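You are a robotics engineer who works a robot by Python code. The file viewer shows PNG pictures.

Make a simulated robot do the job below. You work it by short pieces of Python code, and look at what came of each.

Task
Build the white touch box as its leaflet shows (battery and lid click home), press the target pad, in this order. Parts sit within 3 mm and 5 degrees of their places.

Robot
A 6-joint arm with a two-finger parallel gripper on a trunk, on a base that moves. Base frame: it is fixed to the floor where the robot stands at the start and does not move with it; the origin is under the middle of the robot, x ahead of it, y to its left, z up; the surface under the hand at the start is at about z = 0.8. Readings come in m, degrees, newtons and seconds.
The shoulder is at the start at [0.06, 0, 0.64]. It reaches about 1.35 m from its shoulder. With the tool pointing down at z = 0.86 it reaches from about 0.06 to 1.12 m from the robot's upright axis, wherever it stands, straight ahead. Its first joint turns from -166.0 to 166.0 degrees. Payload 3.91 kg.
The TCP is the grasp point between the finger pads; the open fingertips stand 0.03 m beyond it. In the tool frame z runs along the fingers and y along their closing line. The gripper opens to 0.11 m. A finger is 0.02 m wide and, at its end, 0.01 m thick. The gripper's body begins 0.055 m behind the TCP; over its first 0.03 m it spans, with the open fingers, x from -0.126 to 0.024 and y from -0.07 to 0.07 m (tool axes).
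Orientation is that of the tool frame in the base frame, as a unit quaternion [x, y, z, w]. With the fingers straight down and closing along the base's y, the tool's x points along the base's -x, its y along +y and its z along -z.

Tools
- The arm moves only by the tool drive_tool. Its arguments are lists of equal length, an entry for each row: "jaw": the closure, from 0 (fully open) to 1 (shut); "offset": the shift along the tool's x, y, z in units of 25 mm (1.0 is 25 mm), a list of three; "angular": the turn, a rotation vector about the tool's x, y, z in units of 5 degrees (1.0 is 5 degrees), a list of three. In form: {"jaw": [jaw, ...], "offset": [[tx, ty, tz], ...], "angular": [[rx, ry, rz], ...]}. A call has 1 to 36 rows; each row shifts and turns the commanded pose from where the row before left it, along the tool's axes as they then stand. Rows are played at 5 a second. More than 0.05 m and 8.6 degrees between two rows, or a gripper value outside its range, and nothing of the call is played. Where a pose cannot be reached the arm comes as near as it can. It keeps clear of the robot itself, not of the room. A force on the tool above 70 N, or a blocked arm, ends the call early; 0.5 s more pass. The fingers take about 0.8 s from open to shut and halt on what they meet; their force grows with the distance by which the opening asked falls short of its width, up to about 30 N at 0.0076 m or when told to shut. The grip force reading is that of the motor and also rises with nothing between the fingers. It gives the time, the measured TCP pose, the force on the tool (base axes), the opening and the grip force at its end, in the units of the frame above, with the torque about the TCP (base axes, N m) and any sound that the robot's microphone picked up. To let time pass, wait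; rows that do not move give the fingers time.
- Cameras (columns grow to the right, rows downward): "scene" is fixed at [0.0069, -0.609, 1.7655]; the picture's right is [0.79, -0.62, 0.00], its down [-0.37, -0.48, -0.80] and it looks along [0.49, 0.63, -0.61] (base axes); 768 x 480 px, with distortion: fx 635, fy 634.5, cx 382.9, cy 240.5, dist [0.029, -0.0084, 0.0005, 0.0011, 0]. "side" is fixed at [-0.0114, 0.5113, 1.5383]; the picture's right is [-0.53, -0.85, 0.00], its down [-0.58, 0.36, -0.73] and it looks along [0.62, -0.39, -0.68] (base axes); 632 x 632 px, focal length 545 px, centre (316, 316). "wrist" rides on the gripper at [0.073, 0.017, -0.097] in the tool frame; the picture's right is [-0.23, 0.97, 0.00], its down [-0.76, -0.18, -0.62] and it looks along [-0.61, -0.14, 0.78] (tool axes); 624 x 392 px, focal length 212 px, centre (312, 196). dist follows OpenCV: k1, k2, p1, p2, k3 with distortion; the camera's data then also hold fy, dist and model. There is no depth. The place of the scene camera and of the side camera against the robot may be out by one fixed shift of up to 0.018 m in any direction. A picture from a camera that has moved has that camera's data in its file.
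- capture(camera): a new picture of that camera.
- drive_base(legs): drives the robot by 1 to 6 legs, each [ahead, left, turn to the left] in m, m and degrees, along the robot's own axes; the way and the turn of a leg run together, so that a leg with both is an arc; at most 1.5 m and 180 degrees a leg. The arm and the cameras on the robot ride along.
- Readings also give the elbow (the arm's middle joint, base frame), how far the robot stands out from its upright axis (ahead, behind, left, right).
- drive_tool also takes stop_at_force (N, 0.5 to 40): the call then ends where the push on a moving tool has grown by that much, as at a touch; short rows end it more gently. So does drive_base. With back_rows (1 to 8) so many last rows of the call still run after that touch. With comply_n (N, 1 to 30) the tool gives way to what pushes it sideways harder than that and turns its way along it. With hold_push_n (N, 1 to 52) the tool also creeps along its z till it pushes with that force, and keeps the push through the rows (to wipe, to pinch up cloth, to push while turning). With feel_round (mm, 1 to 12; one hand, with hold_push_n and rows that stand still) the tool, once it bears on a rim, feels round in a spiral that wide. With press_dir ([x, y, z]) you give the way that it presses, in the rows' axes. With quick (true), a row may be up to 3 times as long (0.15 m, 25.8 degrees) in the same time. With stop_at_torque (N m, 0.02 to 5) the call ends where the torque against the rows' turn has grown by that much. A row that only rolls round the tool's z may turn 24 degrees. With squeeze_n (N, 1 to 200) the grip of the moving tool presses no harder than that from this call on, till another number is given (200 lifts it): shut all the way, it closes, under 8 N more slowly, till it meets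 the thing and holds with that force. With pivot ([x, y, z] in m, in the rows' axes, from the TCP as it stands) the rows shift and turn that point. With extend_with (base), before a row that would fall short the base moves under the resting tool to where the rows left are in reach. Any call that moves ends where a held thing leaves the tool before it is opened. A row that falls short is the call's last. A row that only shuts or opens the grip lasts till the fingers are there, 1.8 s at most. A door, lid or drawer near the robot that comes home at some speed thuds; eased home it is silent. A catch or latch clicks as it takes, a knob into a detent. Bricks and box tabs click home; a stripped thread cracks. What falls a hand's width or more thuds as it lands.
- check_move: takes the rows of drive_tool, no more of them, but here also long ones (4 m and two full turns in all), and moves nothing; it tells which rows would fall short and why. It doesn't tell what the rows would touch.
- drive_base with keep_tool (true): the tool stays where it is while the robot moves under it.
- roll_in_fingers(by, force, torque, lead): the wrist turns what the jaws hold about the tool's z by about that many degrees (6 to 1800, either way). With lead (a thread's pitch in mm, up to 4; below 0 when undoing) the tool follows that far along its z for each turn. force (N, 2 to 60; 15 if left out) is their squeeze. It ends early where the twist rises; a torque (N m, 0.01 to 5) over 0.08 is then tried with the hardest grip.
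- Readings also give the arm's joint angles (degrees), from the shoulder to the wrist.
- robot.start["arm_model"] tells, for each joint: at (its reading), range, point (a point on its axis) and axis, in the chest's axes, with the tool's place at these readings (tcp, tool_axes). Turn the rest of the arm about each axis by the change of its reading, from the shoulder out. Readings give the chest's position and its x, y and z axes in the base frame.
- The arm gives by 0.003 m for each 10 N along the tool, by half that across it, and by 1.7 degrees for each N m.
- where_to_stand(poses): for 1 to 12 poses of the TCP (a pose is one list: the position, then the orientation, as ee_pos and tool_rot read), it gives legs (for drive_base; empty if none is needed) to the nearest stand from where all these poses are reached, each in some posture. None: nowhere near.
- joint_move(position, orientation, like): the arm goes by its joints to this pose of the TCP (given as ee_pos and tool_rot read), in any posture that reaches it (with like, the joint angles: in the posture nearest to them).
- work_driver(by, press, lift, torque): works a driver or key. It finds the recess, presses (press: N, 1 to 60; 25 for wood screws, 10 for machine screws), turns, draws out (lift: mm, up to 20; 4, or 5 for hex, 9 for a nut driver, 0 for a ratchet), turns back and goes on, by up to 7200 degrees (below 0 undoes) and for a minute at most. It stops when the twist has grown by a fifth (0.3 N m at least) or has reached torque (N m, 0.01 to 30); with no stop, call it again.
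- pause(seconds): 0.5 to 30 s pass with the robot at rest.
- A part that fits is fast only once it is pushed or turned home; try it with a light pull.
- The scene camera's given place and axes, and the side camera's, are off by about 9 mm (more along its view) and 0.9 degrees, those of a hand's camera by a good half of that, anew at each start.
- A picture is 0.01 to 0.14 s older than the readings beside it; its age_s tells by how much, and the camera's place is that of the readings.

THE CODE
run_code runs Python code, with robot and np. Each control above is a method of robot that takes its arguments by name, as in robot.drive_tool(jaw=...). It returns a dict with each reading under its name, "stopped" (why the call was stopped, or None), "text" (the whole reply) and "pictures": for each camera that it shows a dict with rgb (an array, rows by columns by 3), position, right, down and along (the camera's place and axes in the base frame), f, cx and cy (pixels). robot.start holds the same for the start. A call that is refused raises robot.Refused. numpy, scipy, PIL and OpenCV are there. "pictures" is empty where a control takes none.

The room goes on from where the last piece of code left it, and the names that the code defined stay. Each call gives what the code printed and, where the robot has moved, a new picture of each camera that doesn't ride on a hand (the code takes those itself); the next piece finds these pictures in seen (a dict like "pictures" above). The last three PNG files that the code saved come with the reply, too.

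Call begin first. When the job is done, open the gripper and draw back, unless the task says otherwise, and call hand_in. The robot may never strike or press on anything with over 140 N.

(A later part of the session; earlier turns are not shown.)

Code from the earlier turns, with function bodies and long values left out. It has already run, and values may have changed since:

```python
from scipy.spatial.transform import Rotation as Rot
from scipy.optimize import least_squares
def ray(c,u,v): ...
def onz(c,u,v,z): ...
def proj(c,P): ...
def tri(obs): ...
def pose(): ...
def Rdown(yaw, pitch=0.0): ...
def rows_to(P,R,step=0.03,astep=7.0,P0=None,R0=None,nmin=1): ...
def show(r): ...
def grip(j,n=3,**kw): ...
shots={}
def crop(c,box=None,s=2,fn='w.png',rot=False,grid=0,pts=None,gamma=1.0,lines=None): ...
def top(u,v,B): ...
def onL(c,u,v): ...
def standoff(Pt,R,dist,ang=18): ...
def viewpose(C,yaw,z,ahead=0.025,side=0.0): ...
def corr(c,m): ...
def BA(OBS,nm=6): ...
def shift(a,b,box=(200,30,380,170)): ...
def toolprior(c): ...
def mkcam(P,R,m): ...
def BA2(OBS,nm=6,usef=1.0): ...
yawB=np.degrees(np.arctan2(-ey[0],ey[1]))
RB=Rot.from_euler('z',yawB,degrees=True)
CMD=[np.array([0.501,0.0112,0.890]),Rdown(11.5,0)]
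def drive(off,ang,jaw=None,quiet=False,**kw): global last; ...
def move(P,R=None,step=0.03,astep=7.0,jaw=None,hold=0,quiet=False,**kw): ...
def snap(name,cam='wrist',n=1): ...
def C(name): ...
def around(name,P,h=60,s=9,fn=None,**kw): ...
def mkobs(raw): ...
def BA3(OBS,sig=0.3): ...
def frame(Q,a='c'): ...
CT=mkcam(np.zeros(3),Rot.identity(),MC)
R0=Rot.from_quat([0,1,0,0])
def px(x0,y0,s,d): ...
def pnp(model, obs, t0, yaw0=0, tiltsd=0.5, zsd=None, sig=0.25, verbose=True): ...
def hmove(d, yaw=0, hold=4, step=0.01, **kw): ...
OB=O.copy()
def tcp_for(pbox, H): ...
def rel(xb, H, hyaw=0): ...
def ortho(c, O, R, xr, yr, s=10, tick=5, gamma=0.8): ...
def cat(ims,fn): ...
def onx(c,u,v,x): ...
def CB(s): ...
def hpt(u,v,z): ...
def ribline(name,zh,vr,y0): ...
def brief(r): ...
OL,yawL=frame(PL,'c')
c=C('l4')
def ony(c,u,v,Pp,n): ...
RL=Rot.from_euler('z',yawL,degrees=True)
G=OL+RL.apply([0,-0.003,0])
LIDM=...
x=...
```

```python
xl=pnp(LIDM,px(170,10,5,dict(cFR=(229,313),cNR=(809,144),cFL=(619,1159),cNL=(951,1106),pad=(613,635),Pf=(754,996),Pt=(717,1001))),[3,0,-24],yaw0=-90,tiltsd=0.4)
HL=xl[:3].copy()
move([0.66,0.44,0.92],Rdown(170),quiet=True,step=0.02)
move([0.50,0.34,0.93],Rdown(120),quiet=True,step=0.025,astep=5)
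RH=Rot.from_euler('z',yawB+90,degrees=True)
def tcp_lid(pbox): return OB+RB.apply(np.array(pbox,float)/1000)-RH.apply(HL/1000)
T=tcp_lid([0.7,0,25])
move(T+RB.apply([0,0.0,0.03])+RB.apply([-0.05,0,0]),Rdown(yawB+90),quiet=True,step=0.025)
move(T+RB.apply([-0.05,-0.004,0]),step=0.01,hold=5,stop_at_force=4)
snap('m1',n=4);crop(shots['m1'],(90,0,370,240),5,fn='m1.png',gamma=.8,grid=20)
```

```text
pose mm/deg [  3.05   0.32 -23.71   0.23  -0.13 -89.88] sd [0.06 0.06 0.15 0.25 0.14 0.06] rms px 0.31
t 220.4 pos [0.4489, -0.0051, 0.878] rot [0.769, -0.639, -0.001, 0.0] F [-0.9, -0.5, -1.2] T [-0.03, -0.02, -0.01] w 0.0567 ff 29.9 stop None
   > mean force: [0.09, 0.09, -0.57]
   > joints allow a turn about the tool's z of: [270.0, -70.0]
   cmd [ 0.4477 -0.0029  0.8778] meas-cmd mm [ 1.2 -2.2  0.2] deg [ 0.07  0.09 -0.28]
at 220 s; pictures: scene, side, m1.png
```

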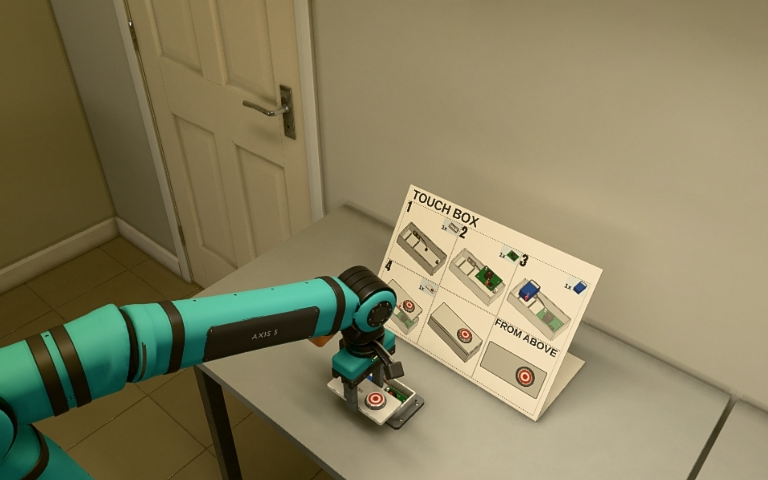

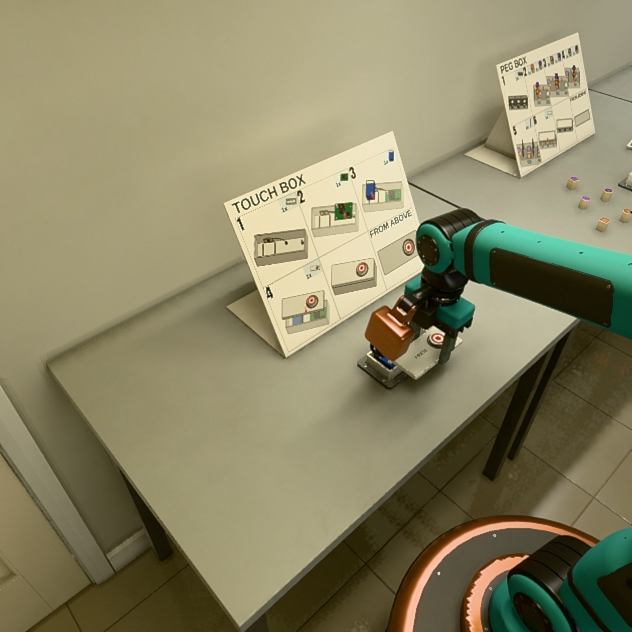

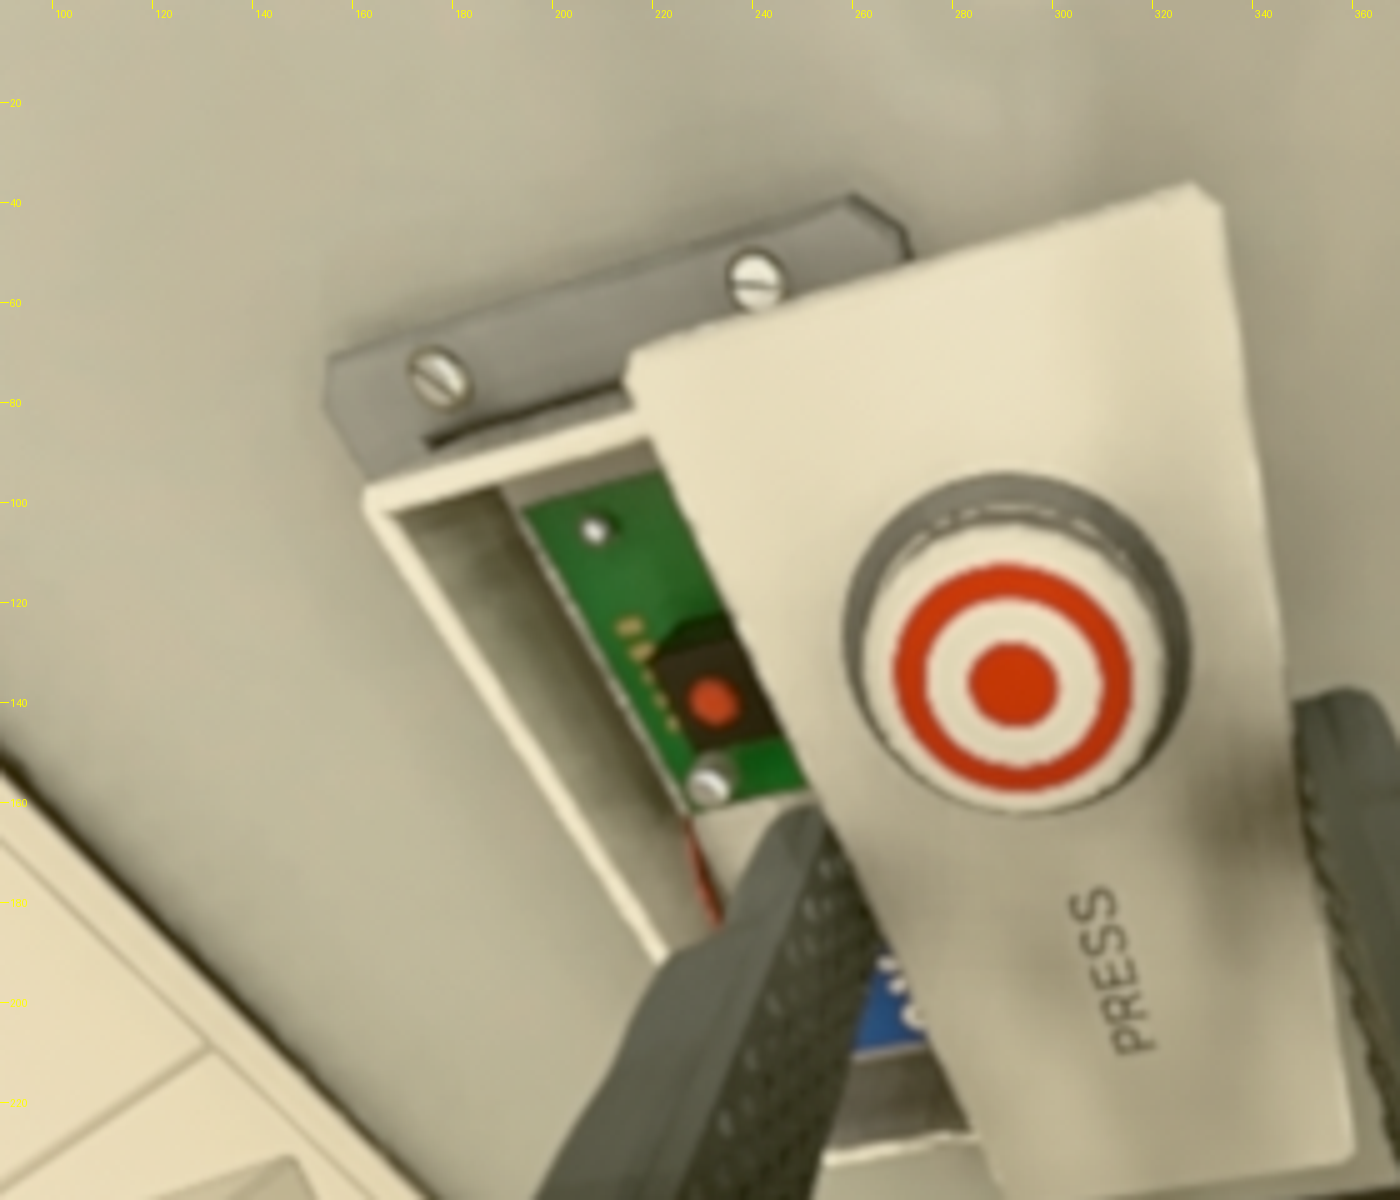

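```python
move(T+RB.apply([0.028,0.002,0]),step=0.02,hold=5)
snap('m2',n=4);crop(shots['m2'],(170,0,450,240),5,fn='m2.png',gamma=.8,grid=20)
move(T+RB.apply([0.0,0.0,0]),step=0.01,hold=5)
snap('m3',n=4);crop(shots['m3'],(170,0,450,240),5,fn='m3.png',gamma=.8,grid=20)
```

```text
t 222.3 pos [0.522, 0.0149, 0.877] rot [0.769, -0.639, -0.001, 0.0] F [-0.4, -0.5, -1.8] T [0.01, 0.03, 0.0] w 0.0567 ff 30.2 stop None
   > mean force: [0.29, 0.11, -0.14]
   > joints allow a turn about the tool's z of: [270.0, -70.0]
   cmd [0.5231 0.0176 0.8778] meas-cmd mm [-1.1 -2.7 -0.8] deg [ 0.07  0.09 -0.28]
t 224.0 pos [0.4962, 0.0089, 0.8757] rot [0.769, -0.639, -0.001, 0.0] F [0.3, -0.1, -0.4] T [0.01, 0.01, 0.03] w 0.0567 ff 30.2 stop None
   > mean force: [-0.18, -0.15, -0.33]
   > joints allow a turn about the tool's z of: [270.0, -70.0]
   cmd [0.496  0.0104 0.8778] meas-cmd mm [ 0.2 -1.5 -2.1] deg [ 0.07  0.09 -0.28]
at 224 s; pictures: scene, side, m2.png, m3.png
```

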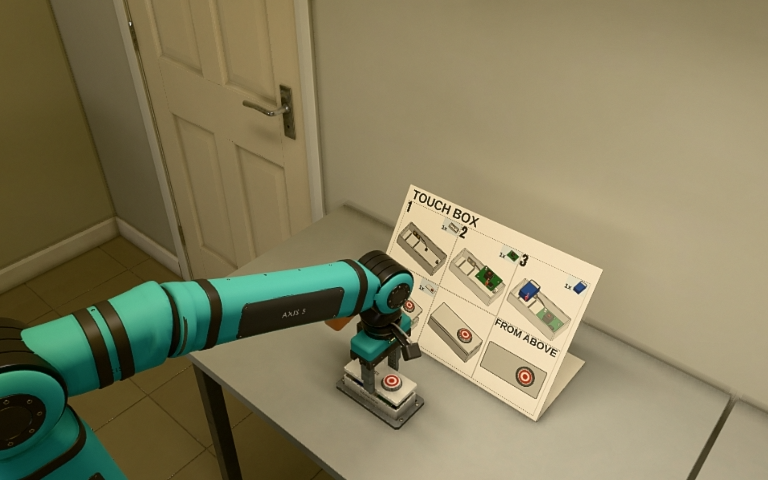

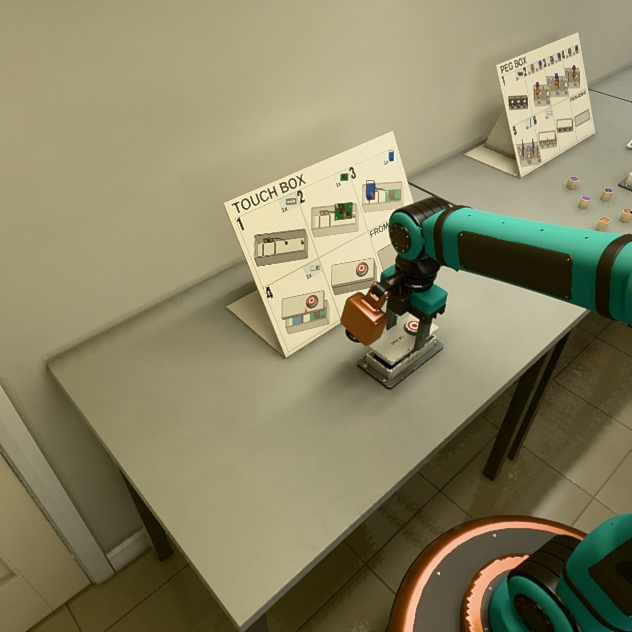

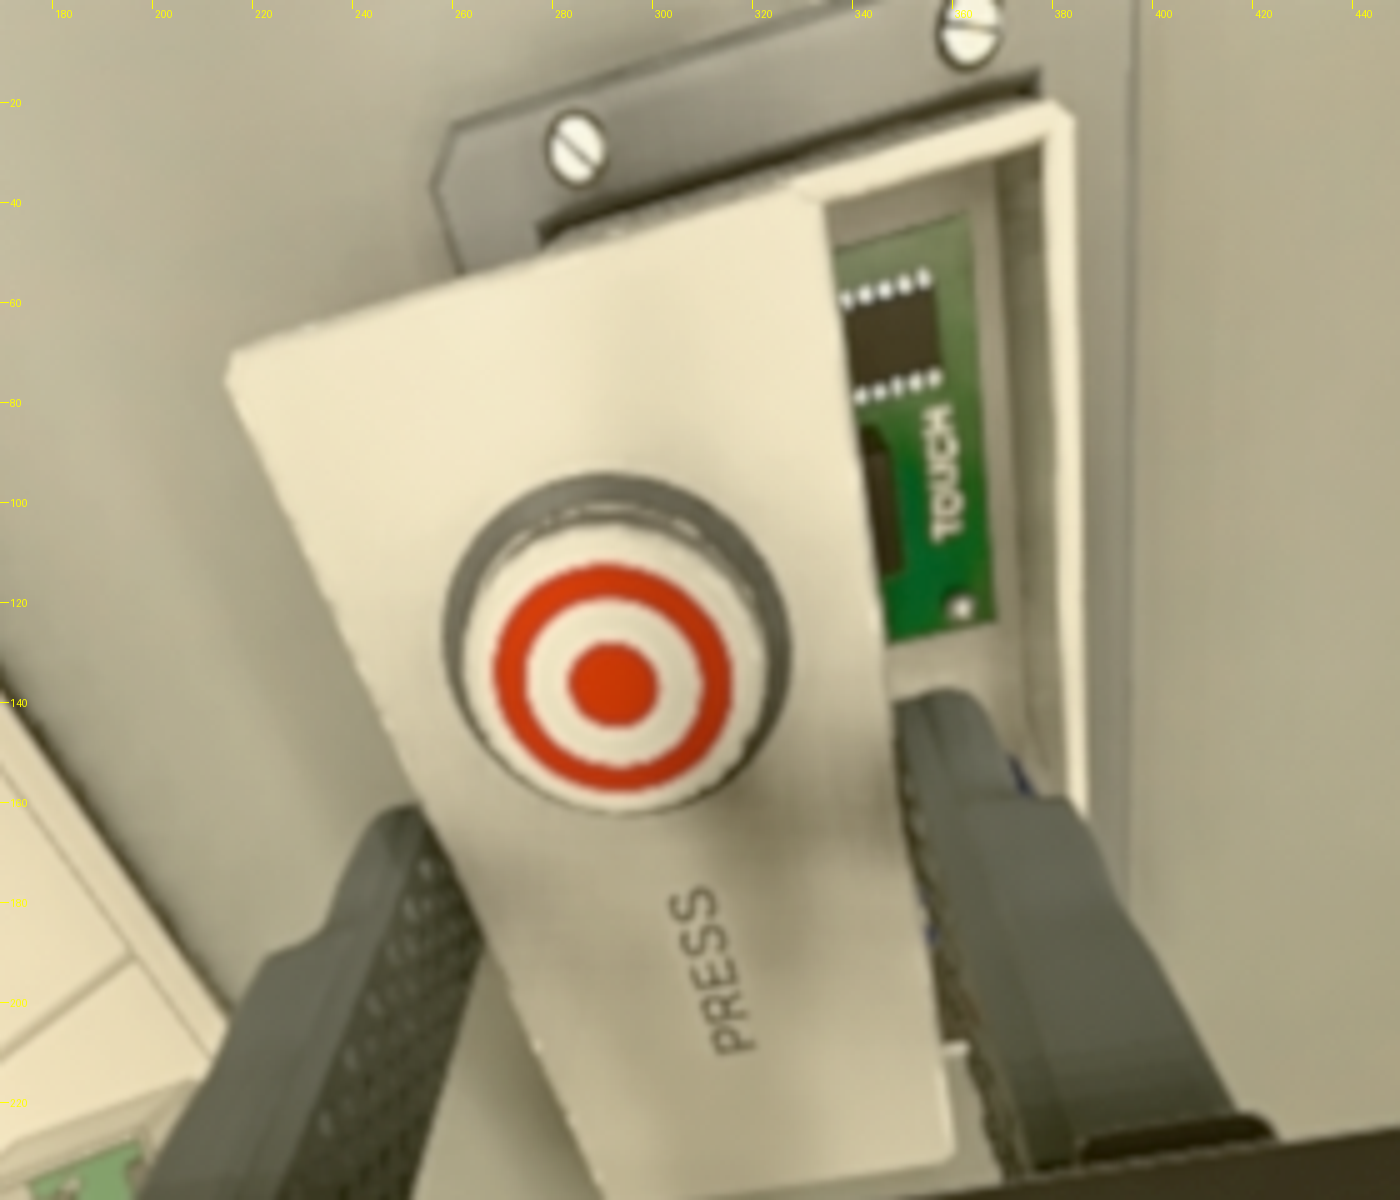

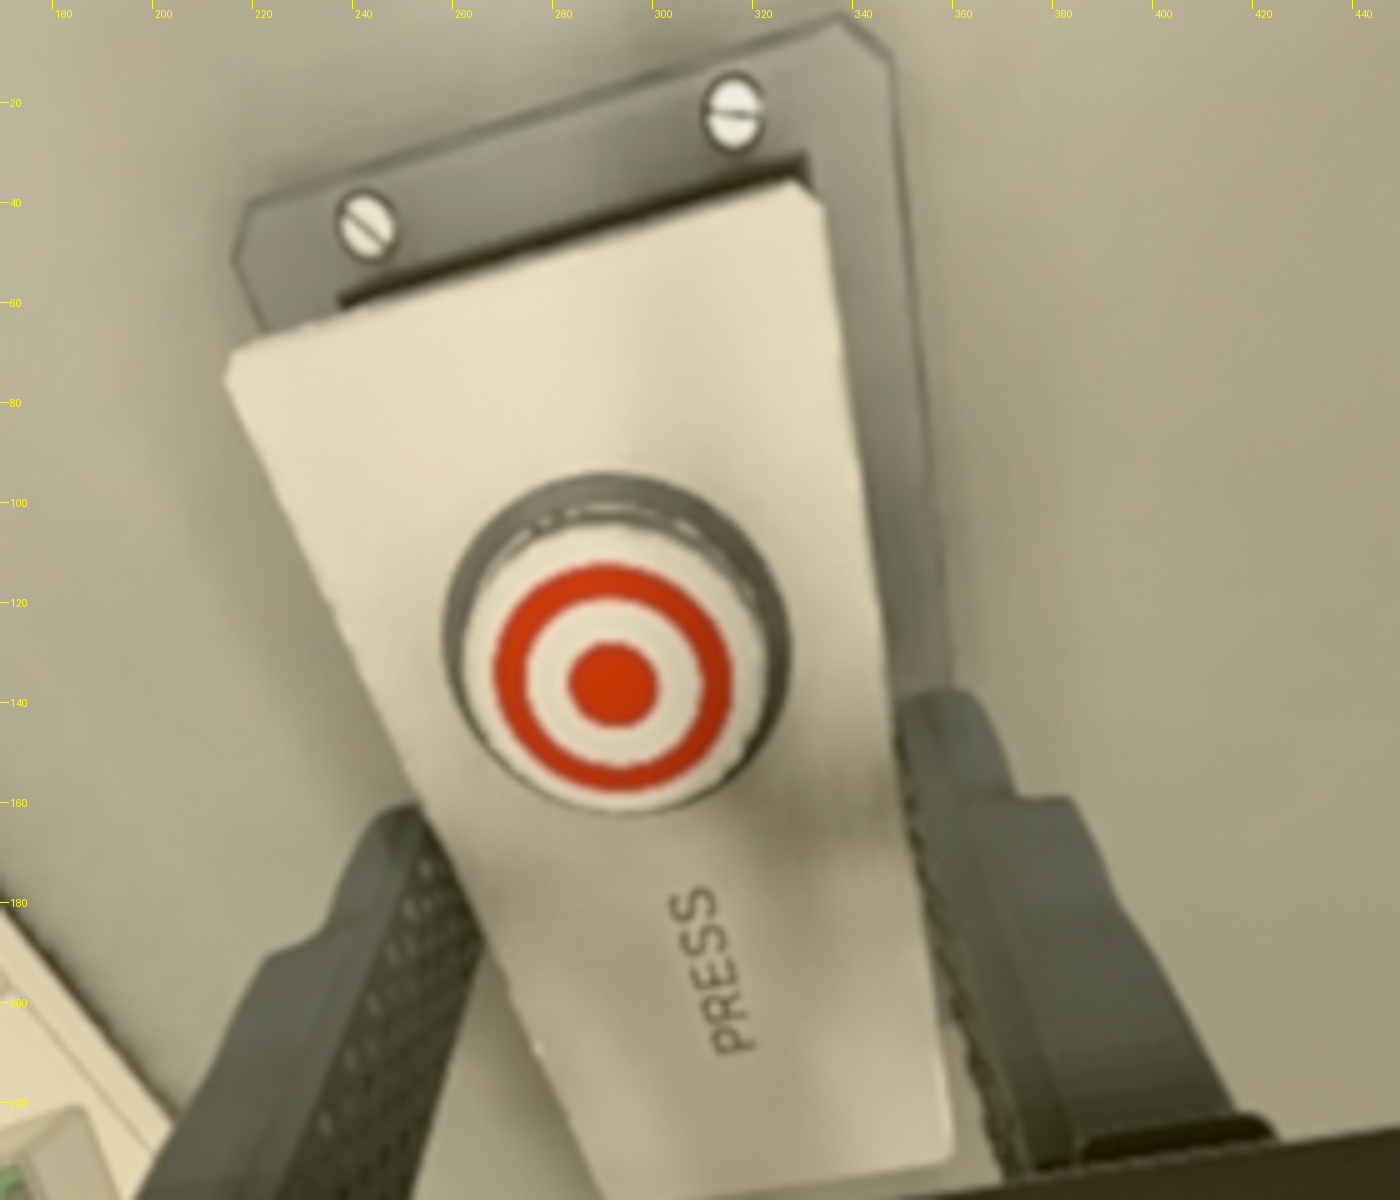

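```python
KN={k:np.array(v)/1000 for k,v in dict(iFR=(25.6,-61.4,0),iNR=(-25.6,-61.4,0),oFR=(27.9,-63.65,0),oNR=(-27.9,-63.65,0),pinA=(-15.9,-8.85,-16),pinB=(10.6,-50.5,-16),btn=(-0.2,-27.5,-3.7)).items()}
FREE={k:np.array(v)/1000 for k,v in dict(sFR=(22.5,-72,-20.5),sNR=(-23,-72,-20.5),nF1=(34,-79,-21.5),nF2=(39,-74,-21.5),nN1=(-34,-79,-21.5),nN2=(-39,-74,-21.5),pFR=(29,-66,-21.5),pNR=(-30,-66,-21.5)).items()}
VW={'m1':(px(90,0,5,dict(sFR=(439,378),sNR=(755,281),iFR=(389,514),oFR=(365,496),pinB=(594,531),btn=(714,702),nF1=(330,357),nF2=(323,403),nN1=(855,193),nN2=(903,232),pFR=(421,440))),[7,-50,-49]),
'm2':(px(170,0,5,dict(sFR=(577,148),sNR=(969,28),iNR=(1043,141),oNR=(1063,108),pinA=(961,608),nF1=(453,126),nF2=(432,187),pFR=(535,224),pNR=(1041,67))),[1,28,-49]),
'm3':(px(170,0,5,dict(sFR=(367,226),sNR=(733,112),nF1=(250,203),nF2=(232,260),nN1=(841,14),nN2=(892,57),pFR=(334,296),pNR=(807,149))),[3,0,-49])}
# points on lines: (view, pixel, axis, value or name, z)
LN=[('m1',(90+668/5-.5,957/5-.5),0,0.0256,0),('m1',(90+656/5-.5,965/5-.5),0,0.0286,0),('m1',(90+900/5-.5,1140/5-.5),1,0.0614,0),('m2',(170+1066/5-.5,790/5-.5),0,-0.0256,0),('m2',(170+1087/5-.5,790/5-.5),0,-0.0286,0),
('m2',(170+1135/5-.5,10/5-.5),0,'ne',-0.0215),('m2',(170+1129/5-.5,850/5-.5),0,'ne',-0.0215),('m3',(170+950/5-.5,660/5-.5),0,'ne',-0.0215),('m3',(170+893/5-.5,80/5-.5),0,'ne',-0.0215)]
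def joint():
    vs=list(VW);fk=list(FREE)
    def unpack(x):
        return x[:4*len(vs)].reshape(-1,4),x[4*len(vs):4*len(vs)+2],x[4*len(vs)+2],dict(zip(fk,x[4*len(vs)+3:].reshape(-1,3)/1000))
    def res(x):
        ps,tl,ne,F=unpack(x);M=KN|F;out=[]
        for s,p in zip(vs,ps):
            R=Rot.from_euler('zyx',[p[3],tl[1],tl[0]],degrees=True);o=VW[s][0]
            P=R.apply([M[k] for k in o])+p[:3]/1000
            out.append(((proj(CT,R0.apply(P))-np.array(list(o.values())))/0.3).ravel())
            out.append([(p[2]-ps[:,2].mean())/0.6,(p[3]-ps[:,3].mean())/0.1])
            for s2,uv,ax,val,z in LN:
                if s2!=s: continue
                o_=R.inv().apply(R0.apply(CT['position'])-p[:3]/1000);d=R.inv().apply(R0.apply(ray(CT,*uv)))
                q=o_+d*(z-o_[2])/d[2];out.append([(q[ax]-(ne/1000 if val=='ne' else val))/0.0003])
        out.append(tl/0.15);out.append([(F[k][2]-FREE[k][2])/0.001 for k in fk])
        return np.concatenate(out)
    x0=np.r_[np.concatenate([VW[s][1]+[-90] for s in vs]),0,0,-39,np.concatenate(list(FREE.values()))*1000]
    r=least_squares(res,x0,loss='soft_l1');ps,tl,ne,F=unpack(r.x)
    print('rms',np.sqrt(np.mean(r.fun**2)),tl,ne);print(ps)
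    for k in F:print(k,F[k]*1000)
    for s,p in zip(vs,ps): print(s,rel(np.r_[p[:3],tl,p[3]],HL,xl[5]))
    return F,tl,ne
NEST,TL_,NE=joint()
```

```text
rms 0.8616691645648411 [-0.0527 -0.0473] -41.520097624763075
[[  9.648  -49.185  -48.2012 -89.9957]
 [  3.456   27.7054 -47.5792 -89.9423]
 [  4.5284   0.3899 -47.8073 -89.952 ]]
sFR [ 22.6827 -72.1001 -20.5566]
sNR [-23.0078 -72.1494 -20.2196]
nF1 [ 36.2956 -77.5308 -22.3942]
nF2 [ 41.1237 -72.8179 -22.357 ]
nN1 [-37.3004 -77.7195 -25.513 ]
nN2 [-42.1551 -72.6431 -23.0927]
pFR [ 30.0763 -66.2815 -21.3163]
pNR [-30.9849 -66.7699 -21.6676]
m1 (array([-49.4809,  -6.5707,  24.5373]), np.float64(0.11343057011950464))
m2 (array([27.4091, -0.4106, 23.8394]), np.float64(0.060066534553001816))
m3 (array([ 0.0929, -1.4553, 24.0936]), np.float64(0.06975432925085556))
at 224 s; pictures: none, as the robot has not moved
```

```python
def bmove(d,yaw=0,hold=4,step=0.01,**kw):
    return move(CMD[0]+RB.apply(np.array(d,float)/1000),Rot.from_euler('z',yaw,degrees=True)*CMD[1],step=step,hold=hold,**kw)
bmove([-0.1,1.45,-2],hold=1,quiet=True)
bmove([0,0,-8.5],step=0.002,stop_at_force=3)
snap('m4',n=4);crop(shots['m4'],(200,0,380,150),8,fn='m4.png',gamma=.8,grid=20)
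```

```text
t 226.6 pos [0.4971, 0.0098, 0.8661] rot [0.769, -0.639, -0.001, 0.0] F [0.6, 0.4, -0.2] T [0.01, 0.01, -0.03] w 0.0567 ff 30.0 stop None
   > mean force: [-0.09, -0.42, -0.66]
   > joints allow a turn about the tool's z of: [270.0, -70.0]
   cmd [0.4956 0.0118 0.8673] meas-cmd mm [ 1.5 -2.  -1.2] deg [ 0.07  0.09 -0.28]
at 227 s; pictures: scene, side, m4.png
```

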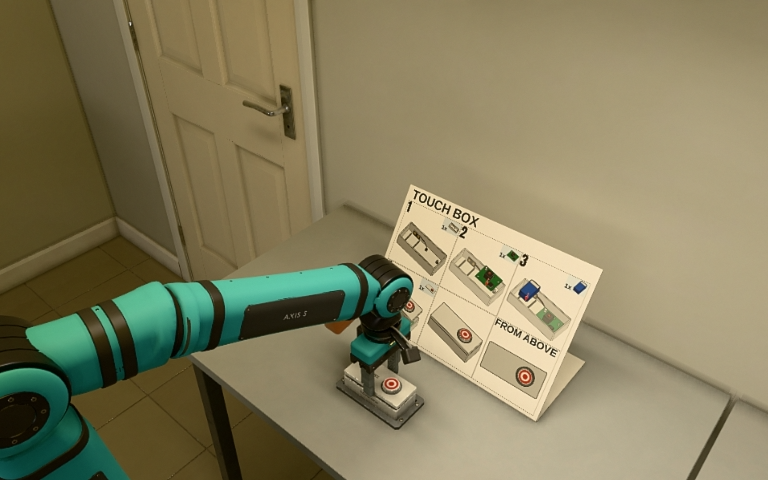

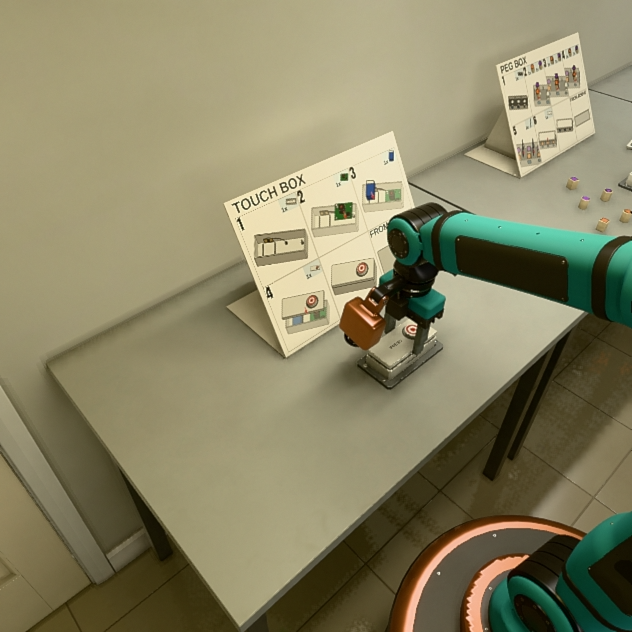

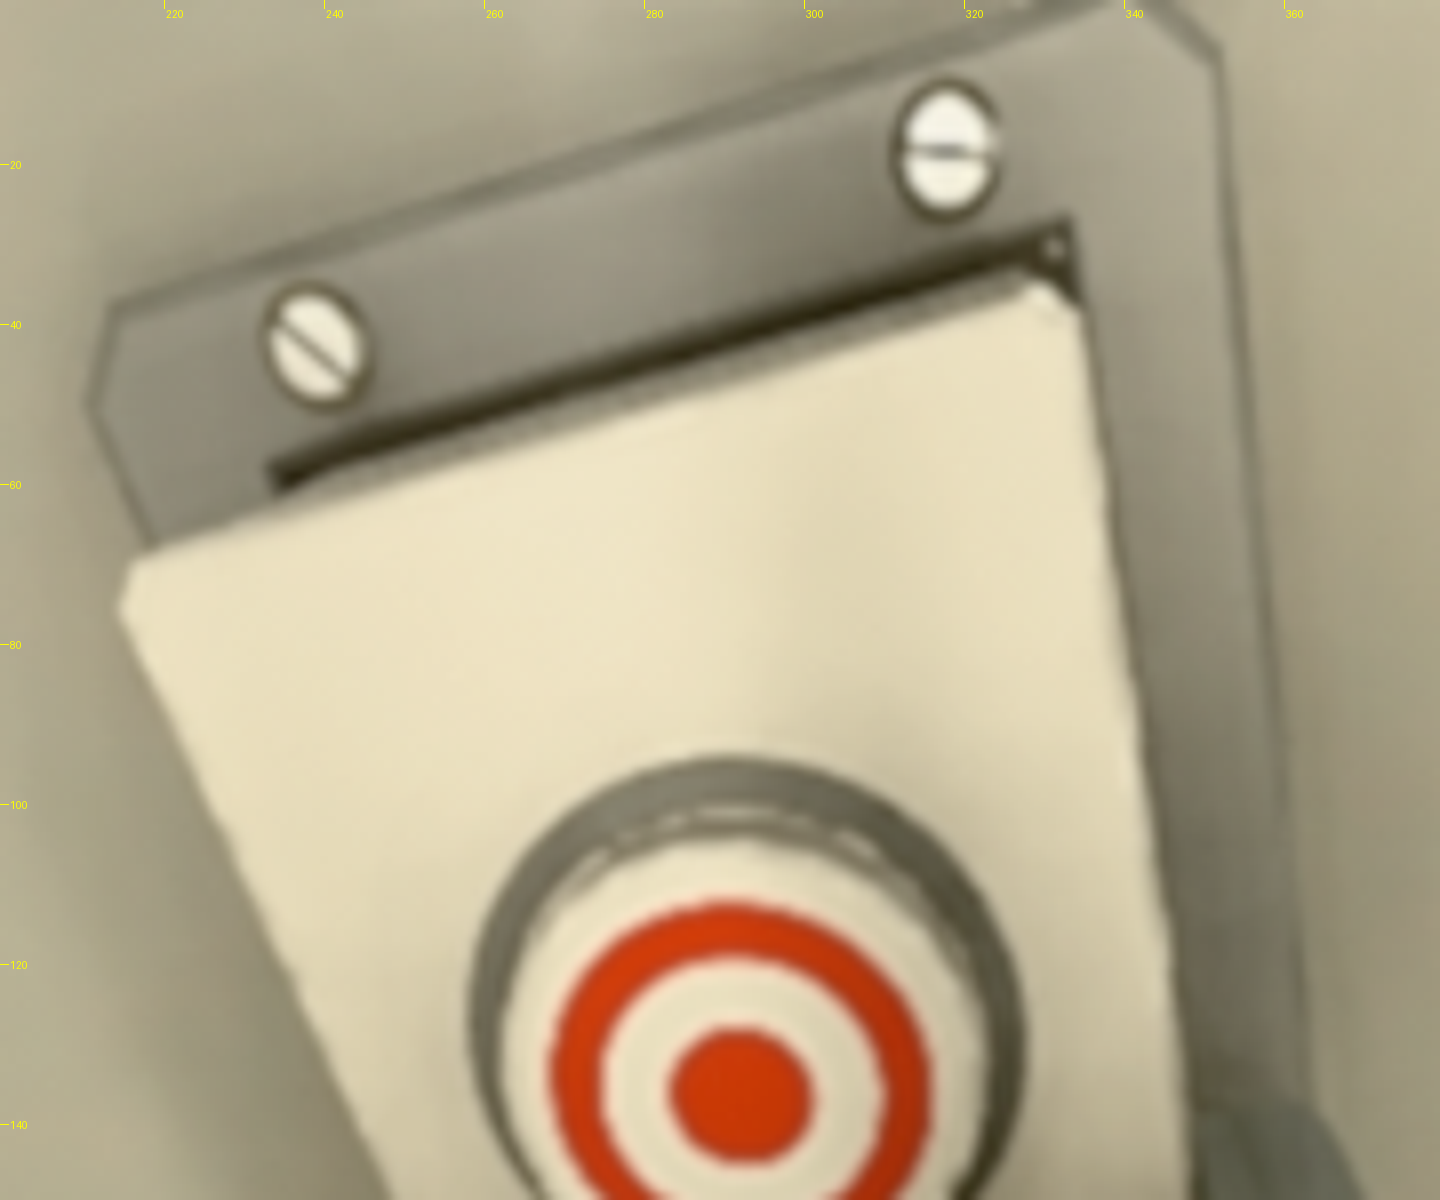

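```python
VW['m4']=(px(200,0,8,dict(sFR=(315,346),sNR=(946,151),nF1=(111,304),nF2=(88,402),nN2=(1219,50),pFR=(262,464),pNR=(1073,214))),[3,0,-37])
def nestfit(o,z0,extra=[]):
    ks=list(o);X=np.array([NEST[k] for k in ks]);U=np.array([o[k] for k in ks])
    def res(p):
        R=Rot.from_euler('zyx',[p[3],TL_[1],TL_[0]],degrees=True)
        out=list(((proj(CT,R0.apply(R.apply(X)+p[:3]/1000))-U)/0.3).ravel())+[(p[2]-z0)/1.0,(p[3]+89.96)/0.15]
        for uv in extra:
            o_=R.inv().apply(R0.apply(CT['position'])-p[:3]/1000);d=R.inv().apply(R0.apply(ray(CT,*uv)))
            q=o_+d*(-0.0215-o_[2])/d[2];out.append((q[0]-NE/1000)/0.0003)
        return np.array(out)
    r=least_squares(res,[3,0,z0,-90]);p=r.x;print(p,np.sqrt(np.mean(r.fun**2)))
    return rel(np.r_[p[:3],TL_,p[3]],HL,xl[5])
p_,y_=nestfit(VW['m4'][0],-37.3,[(200+1310/8-.5,1080/8-.5)]);print(p_,y_)
if np.abs(p_[:2]).max()>0.35: bmove([-p_[0],-p_[1],0],hold=2)
bmove([0,0,-8],step=0.0007,stop_at_force=3,hold=2)
last=robot.pause(seconds=0.6);show(last)
snap('m5',n=4);crop(shots['m5'],(200,0,380,150),8,fn='m5.png',gamma=.8,grid=20)
```

```text
[  3.1309   1.3882 -37.5683 -89.9974] 0.7331401701500391
[ 1.083  -0.0661 13.8525] 0.1151401542065571
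t 227.3 pos [0.4951, 0.009, 0.866] rot [0.769, -0.639, -0.001, 0.0] F [-0.8, 0.1, 0.4] T [-0.01, 0.01, 0.02] w 0.0567 ff 29.9 stop None
   > mean force: [-0.13, 0.04, -0.6]
   > joints allow a turn about the tool's z of: [270.0, -70.0]
   cmd [0.4946 0.0116 0.8673] meas-cmd mm [ 0.5 -2.6 -1.3] deg [ 0.07  0.09 -0.28]
t 230.4 pos [0.4946, 0.0091, 0.8604] rot [0.769, -0.639, 0.0, 0.0] F [1.6, 0.5, 1.0] T [-0.05, -0.03, 0.03] w 0.0567 ff 30.0 stop stopped in row 13: the force on the tool changed by as much as was asked; the commanded pose now lies on the row's line, as far along as the tool got
   > joints allow a turn about the tool's z of: [270.0, -70.0]
   > stopped in row 13: the force on the tool changed by as much as was asked; the commanded pose now lies on the row's line, as far along as the tool got
   cmd [0.4946 0.0091 0.8604] meas-cmd mm [0. 0. 0.] deg [0. 0. 0.]
t 231.0 pos [0.4957, 0.0106, 0.86] rot [0.769, -0.639, -0.001, 0.0] F [-0.6, 0.2, 0.5] T [-0.02, 0.0, 0.0] w 0.0567 ff 30.1 stop None
   > mean force: [-0.65, 0.19, 0.38]
at 231 s; pictures: scene, side, m5.png
```

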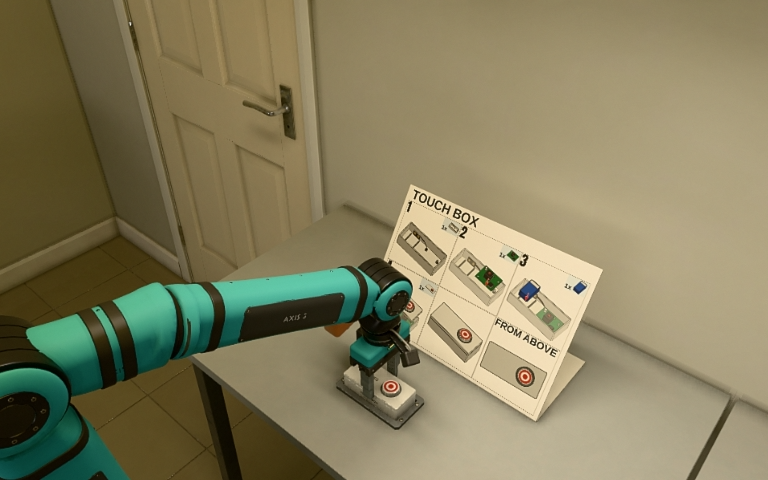

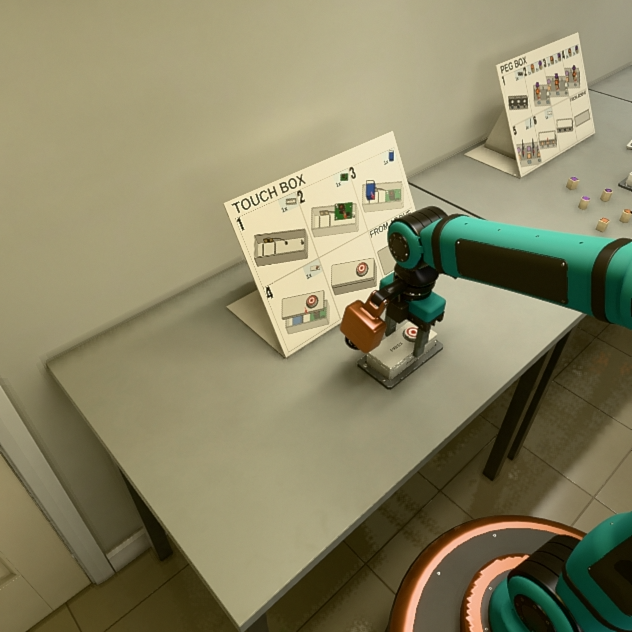

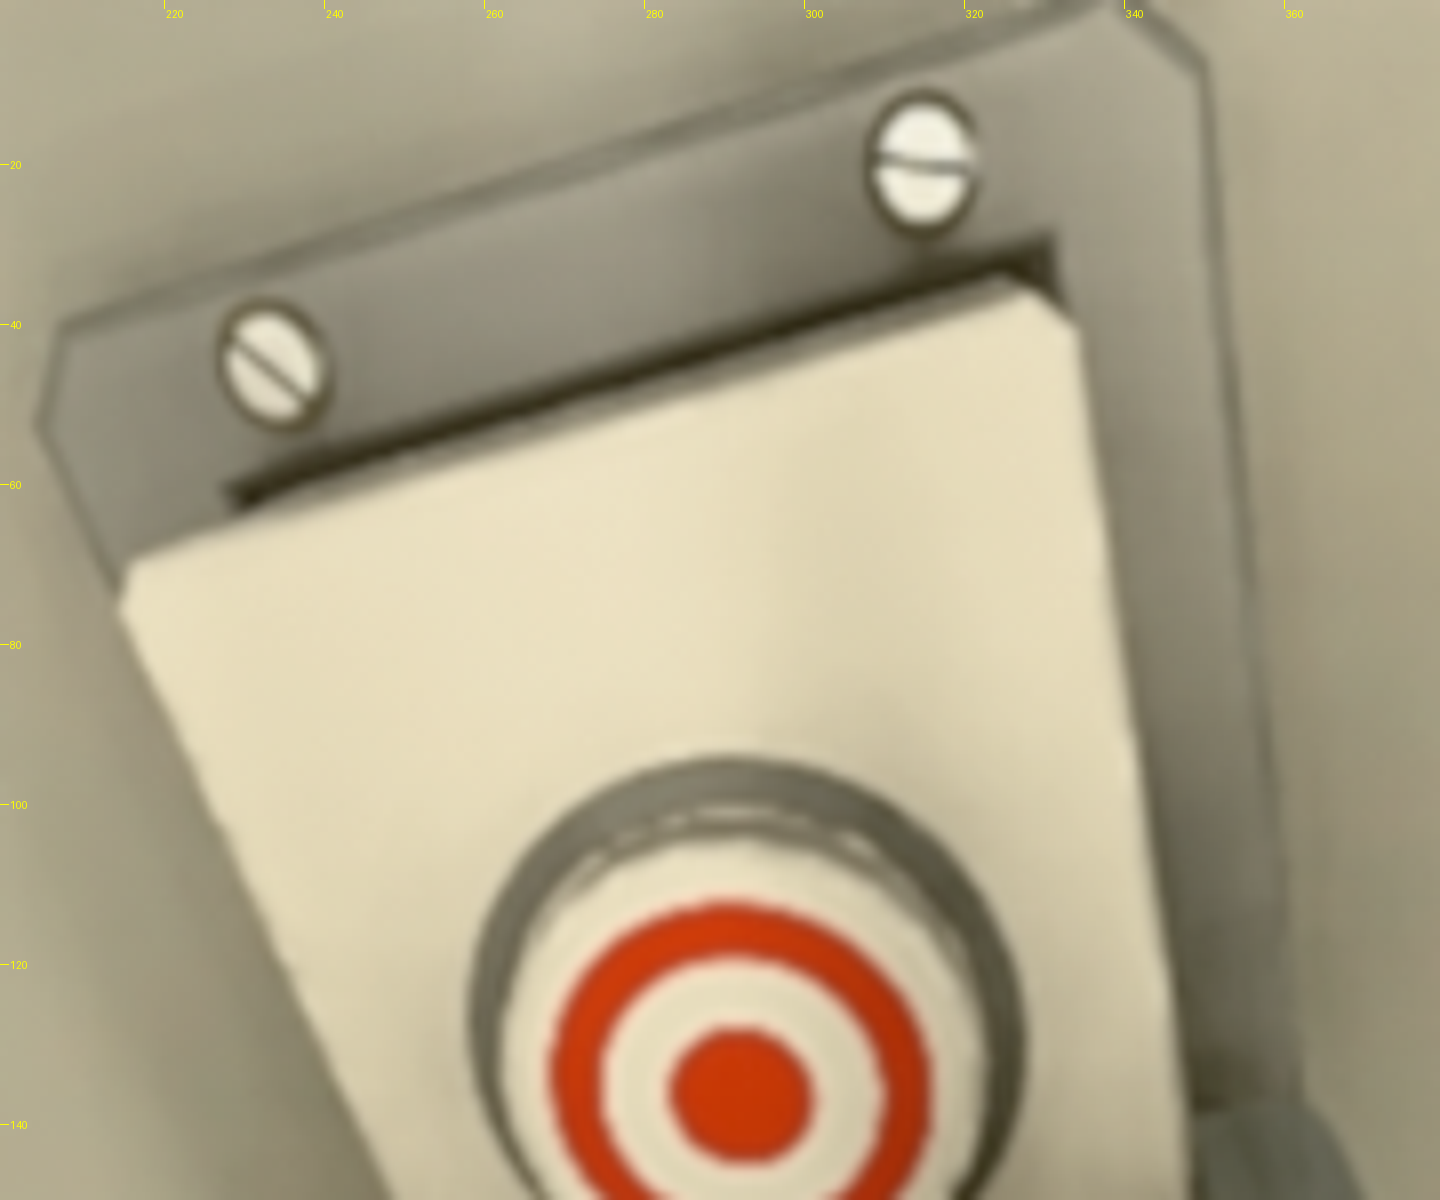

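```python
print(nestfit(px(200,0,8,dict(sFR=(273,366),sNR=(922,163),nF1=(62,325),nF2=(39,427),nN2=(1205,62),pFR=(220,484),pNR=(1056,231))),-31.8,[(200+1301/8-.5,1080/8-.5)]))
for i in range(9):
    r=bmove([0,0,-1.0],hold=3,step=0.0011,quiet=True);brief(r)
    if r['wrist_force'][2]>20 or 'heard' in r['text']: break
snap('m6',n=4);crop(shots['m6'],(170,0,450,240),5,fn='m6.png',gamma=.8,grid=20)
```

```text
[  3.5573  -0.2963 -31.9425 -89.9503] 0.8483033608932354
(array([-0.607 , -0.4967,  8.2286]), np.float64(0.06808475152163851))
[0.4946 0.0091 0.8594] [0.4957, 0.0108, 0.8599] [-0.09, -0.01, 0.02] 0.0567 ['mean force: [-0.34, -0.79, 2.28]']
[0.4946 0.0091 0.8584] [0.4956, 0.0108, 0.8599] [-0.05, -0.04, 0.04] 0.0567 ['mean force: [1.13, 0.36, 5.1]']
[0.4946 0.0091 0.8574] [0.4956, 0.0109, 0.8598] [-0.07, 0.03, -0.04] 0.0567 ['mean force: [-0.27, -1.01, 8.21]']
[0.4946 0.0091 0.8564] [0.4957, 0.011, 0.8598] [-0.05, 0.04, 0.01] 0.0567 ['mean force: [-0.68, -1.35, 8.43]']
[0.4946 0.0091 0.8554] [0.4956, 0.011, 0.8598] [-0.04, 0.01, 0.01] 0.0567 ['mean force: [0.68, 0.01, 10.74]']
[0.4946 0.0091 0.8544] [0.4958, 0.0108, 0.8598] [-0.03, -0.06, -0.03] 0.0567 ['mean force: [-1.83, 2.41, 13.81]']
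[0.4946 0.0091 0.8534] [0.4957, 0.0107, 0.8598] [-0.07, 0.05, 0.01] 0.0567 ['mean force: [-0.51, 0.84, 17.91]', 'heard: snap']
at 237 s; pictures: scene, side, m6.png
```

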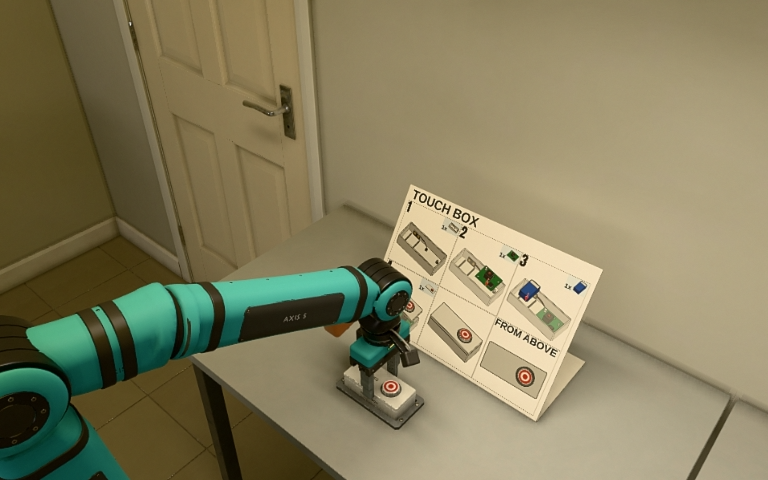

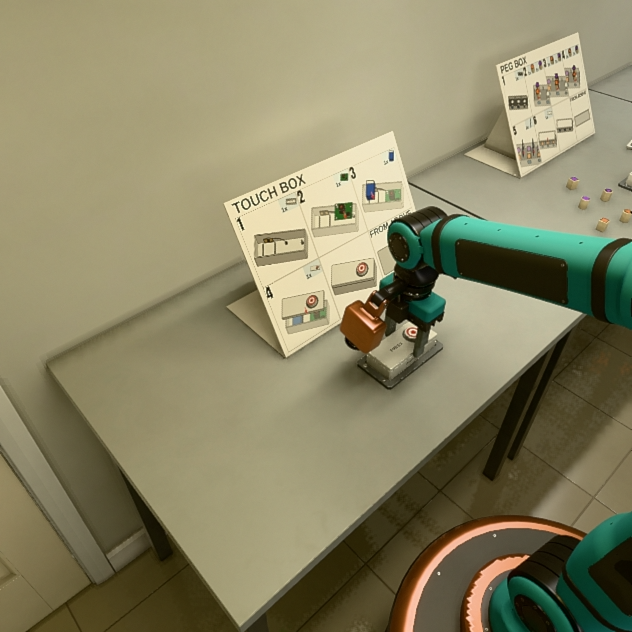

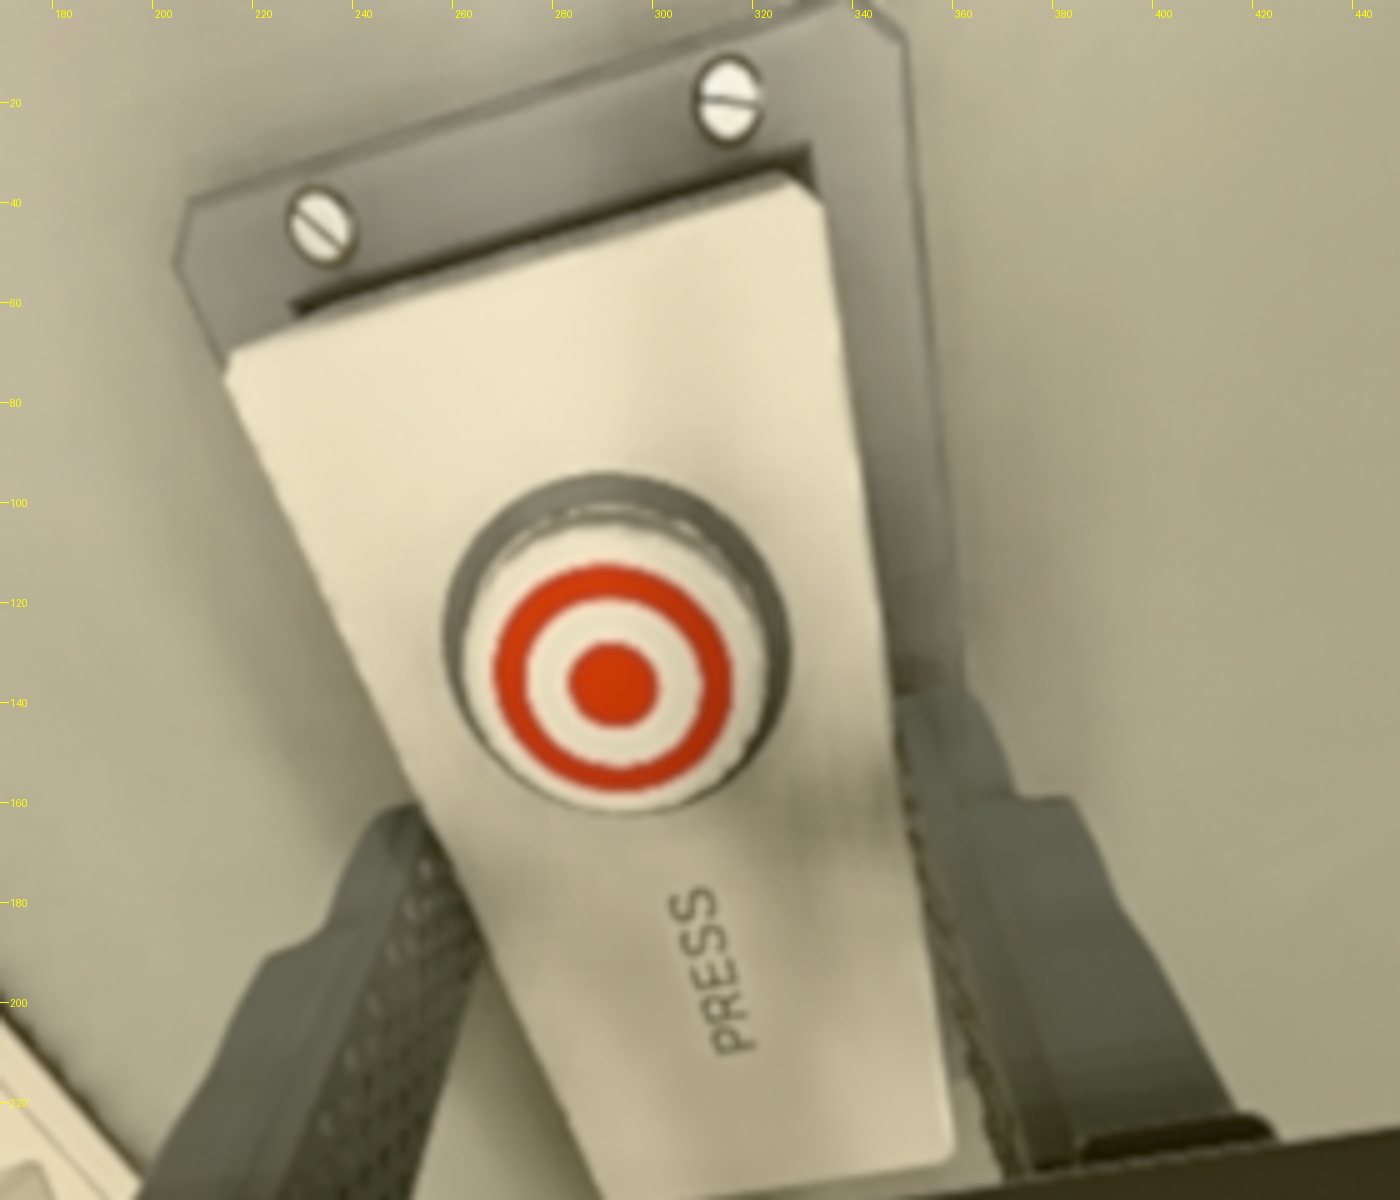

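```python
for i in range(2): brief(bmove([0,0,-1.0],hold=3,step=0.0011,quiet=True))
brief(bmove([0,0,8.3],hold=3,step=0.0015,quiet=True))
brief(grip(0.3,5,quiet=True))
brief(bmove([0,0,50],hold=0,step=0.008,quiet=True))
move([0.45,0.005,0.91],Rdown(yawB,10),jaw=0,quiet=True)
move([0.425,-0.005,0.862],Rdown(yawB,42),step=0.015,hold=5,stop_at_force=5)
snap('s1',n=4);crop(shots['s1'],(170,60,450,230),5,fn='s1.png',gamma=.8,grid=20)
```

```text
[0.4946 0.0091 0.8524] [0.4957, 0.0107, 0.8598] [-0.03, 0.05, 0.02] 0.0567 ['mean force: [0.07, 0.09, 20.85]']
[0.4946 0.0091 0.8514] [0.4957, 0.0107, 0.8597] [-0.06, 0.05, 0.0] 0.0567 ['mean force: [0.24, 0.56, 23.26]']
[0.4946 0.0091 0.8597] [0.4954, 0.0107, 0.86] [-0.04, -0.03, 0.0] 0.0567 ['mean force: [1.11, 0.47, 3.12]']
[0.4946 0.0091 0.8597] [0.4951, 0.0086, 0.8599] [0.0, 0.0, -0.01] 0.0767 ['mean force: [0.11, 0.01, 0.63]']
[0.4946 0.0091 0.9097] [0.4954, 0.0087, 0.9089] [0.01, -0.01, -0.03] 0.0767 []
t 251.5 pos [0.425, -0.005, 0.8623] rot [-0.088, 0.929, 0.033, 0.358] F [0.0, 0.3, -0.4] T [0.02, 0.01, 0.0] w 0.1098 ff 0.0 stop None
   > mean force: [0.12, -0.19, 0.05]
   > joints allow a turn about the tool's z of: [200.0, -130.0]
   cmd [ 0.425 -0.005  0.862] meas-cmd mm [0.  0.  0.3] deg [-0.07 -0.16 -0.04]
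at 252 s; pictures: scene, side, s1.png
```

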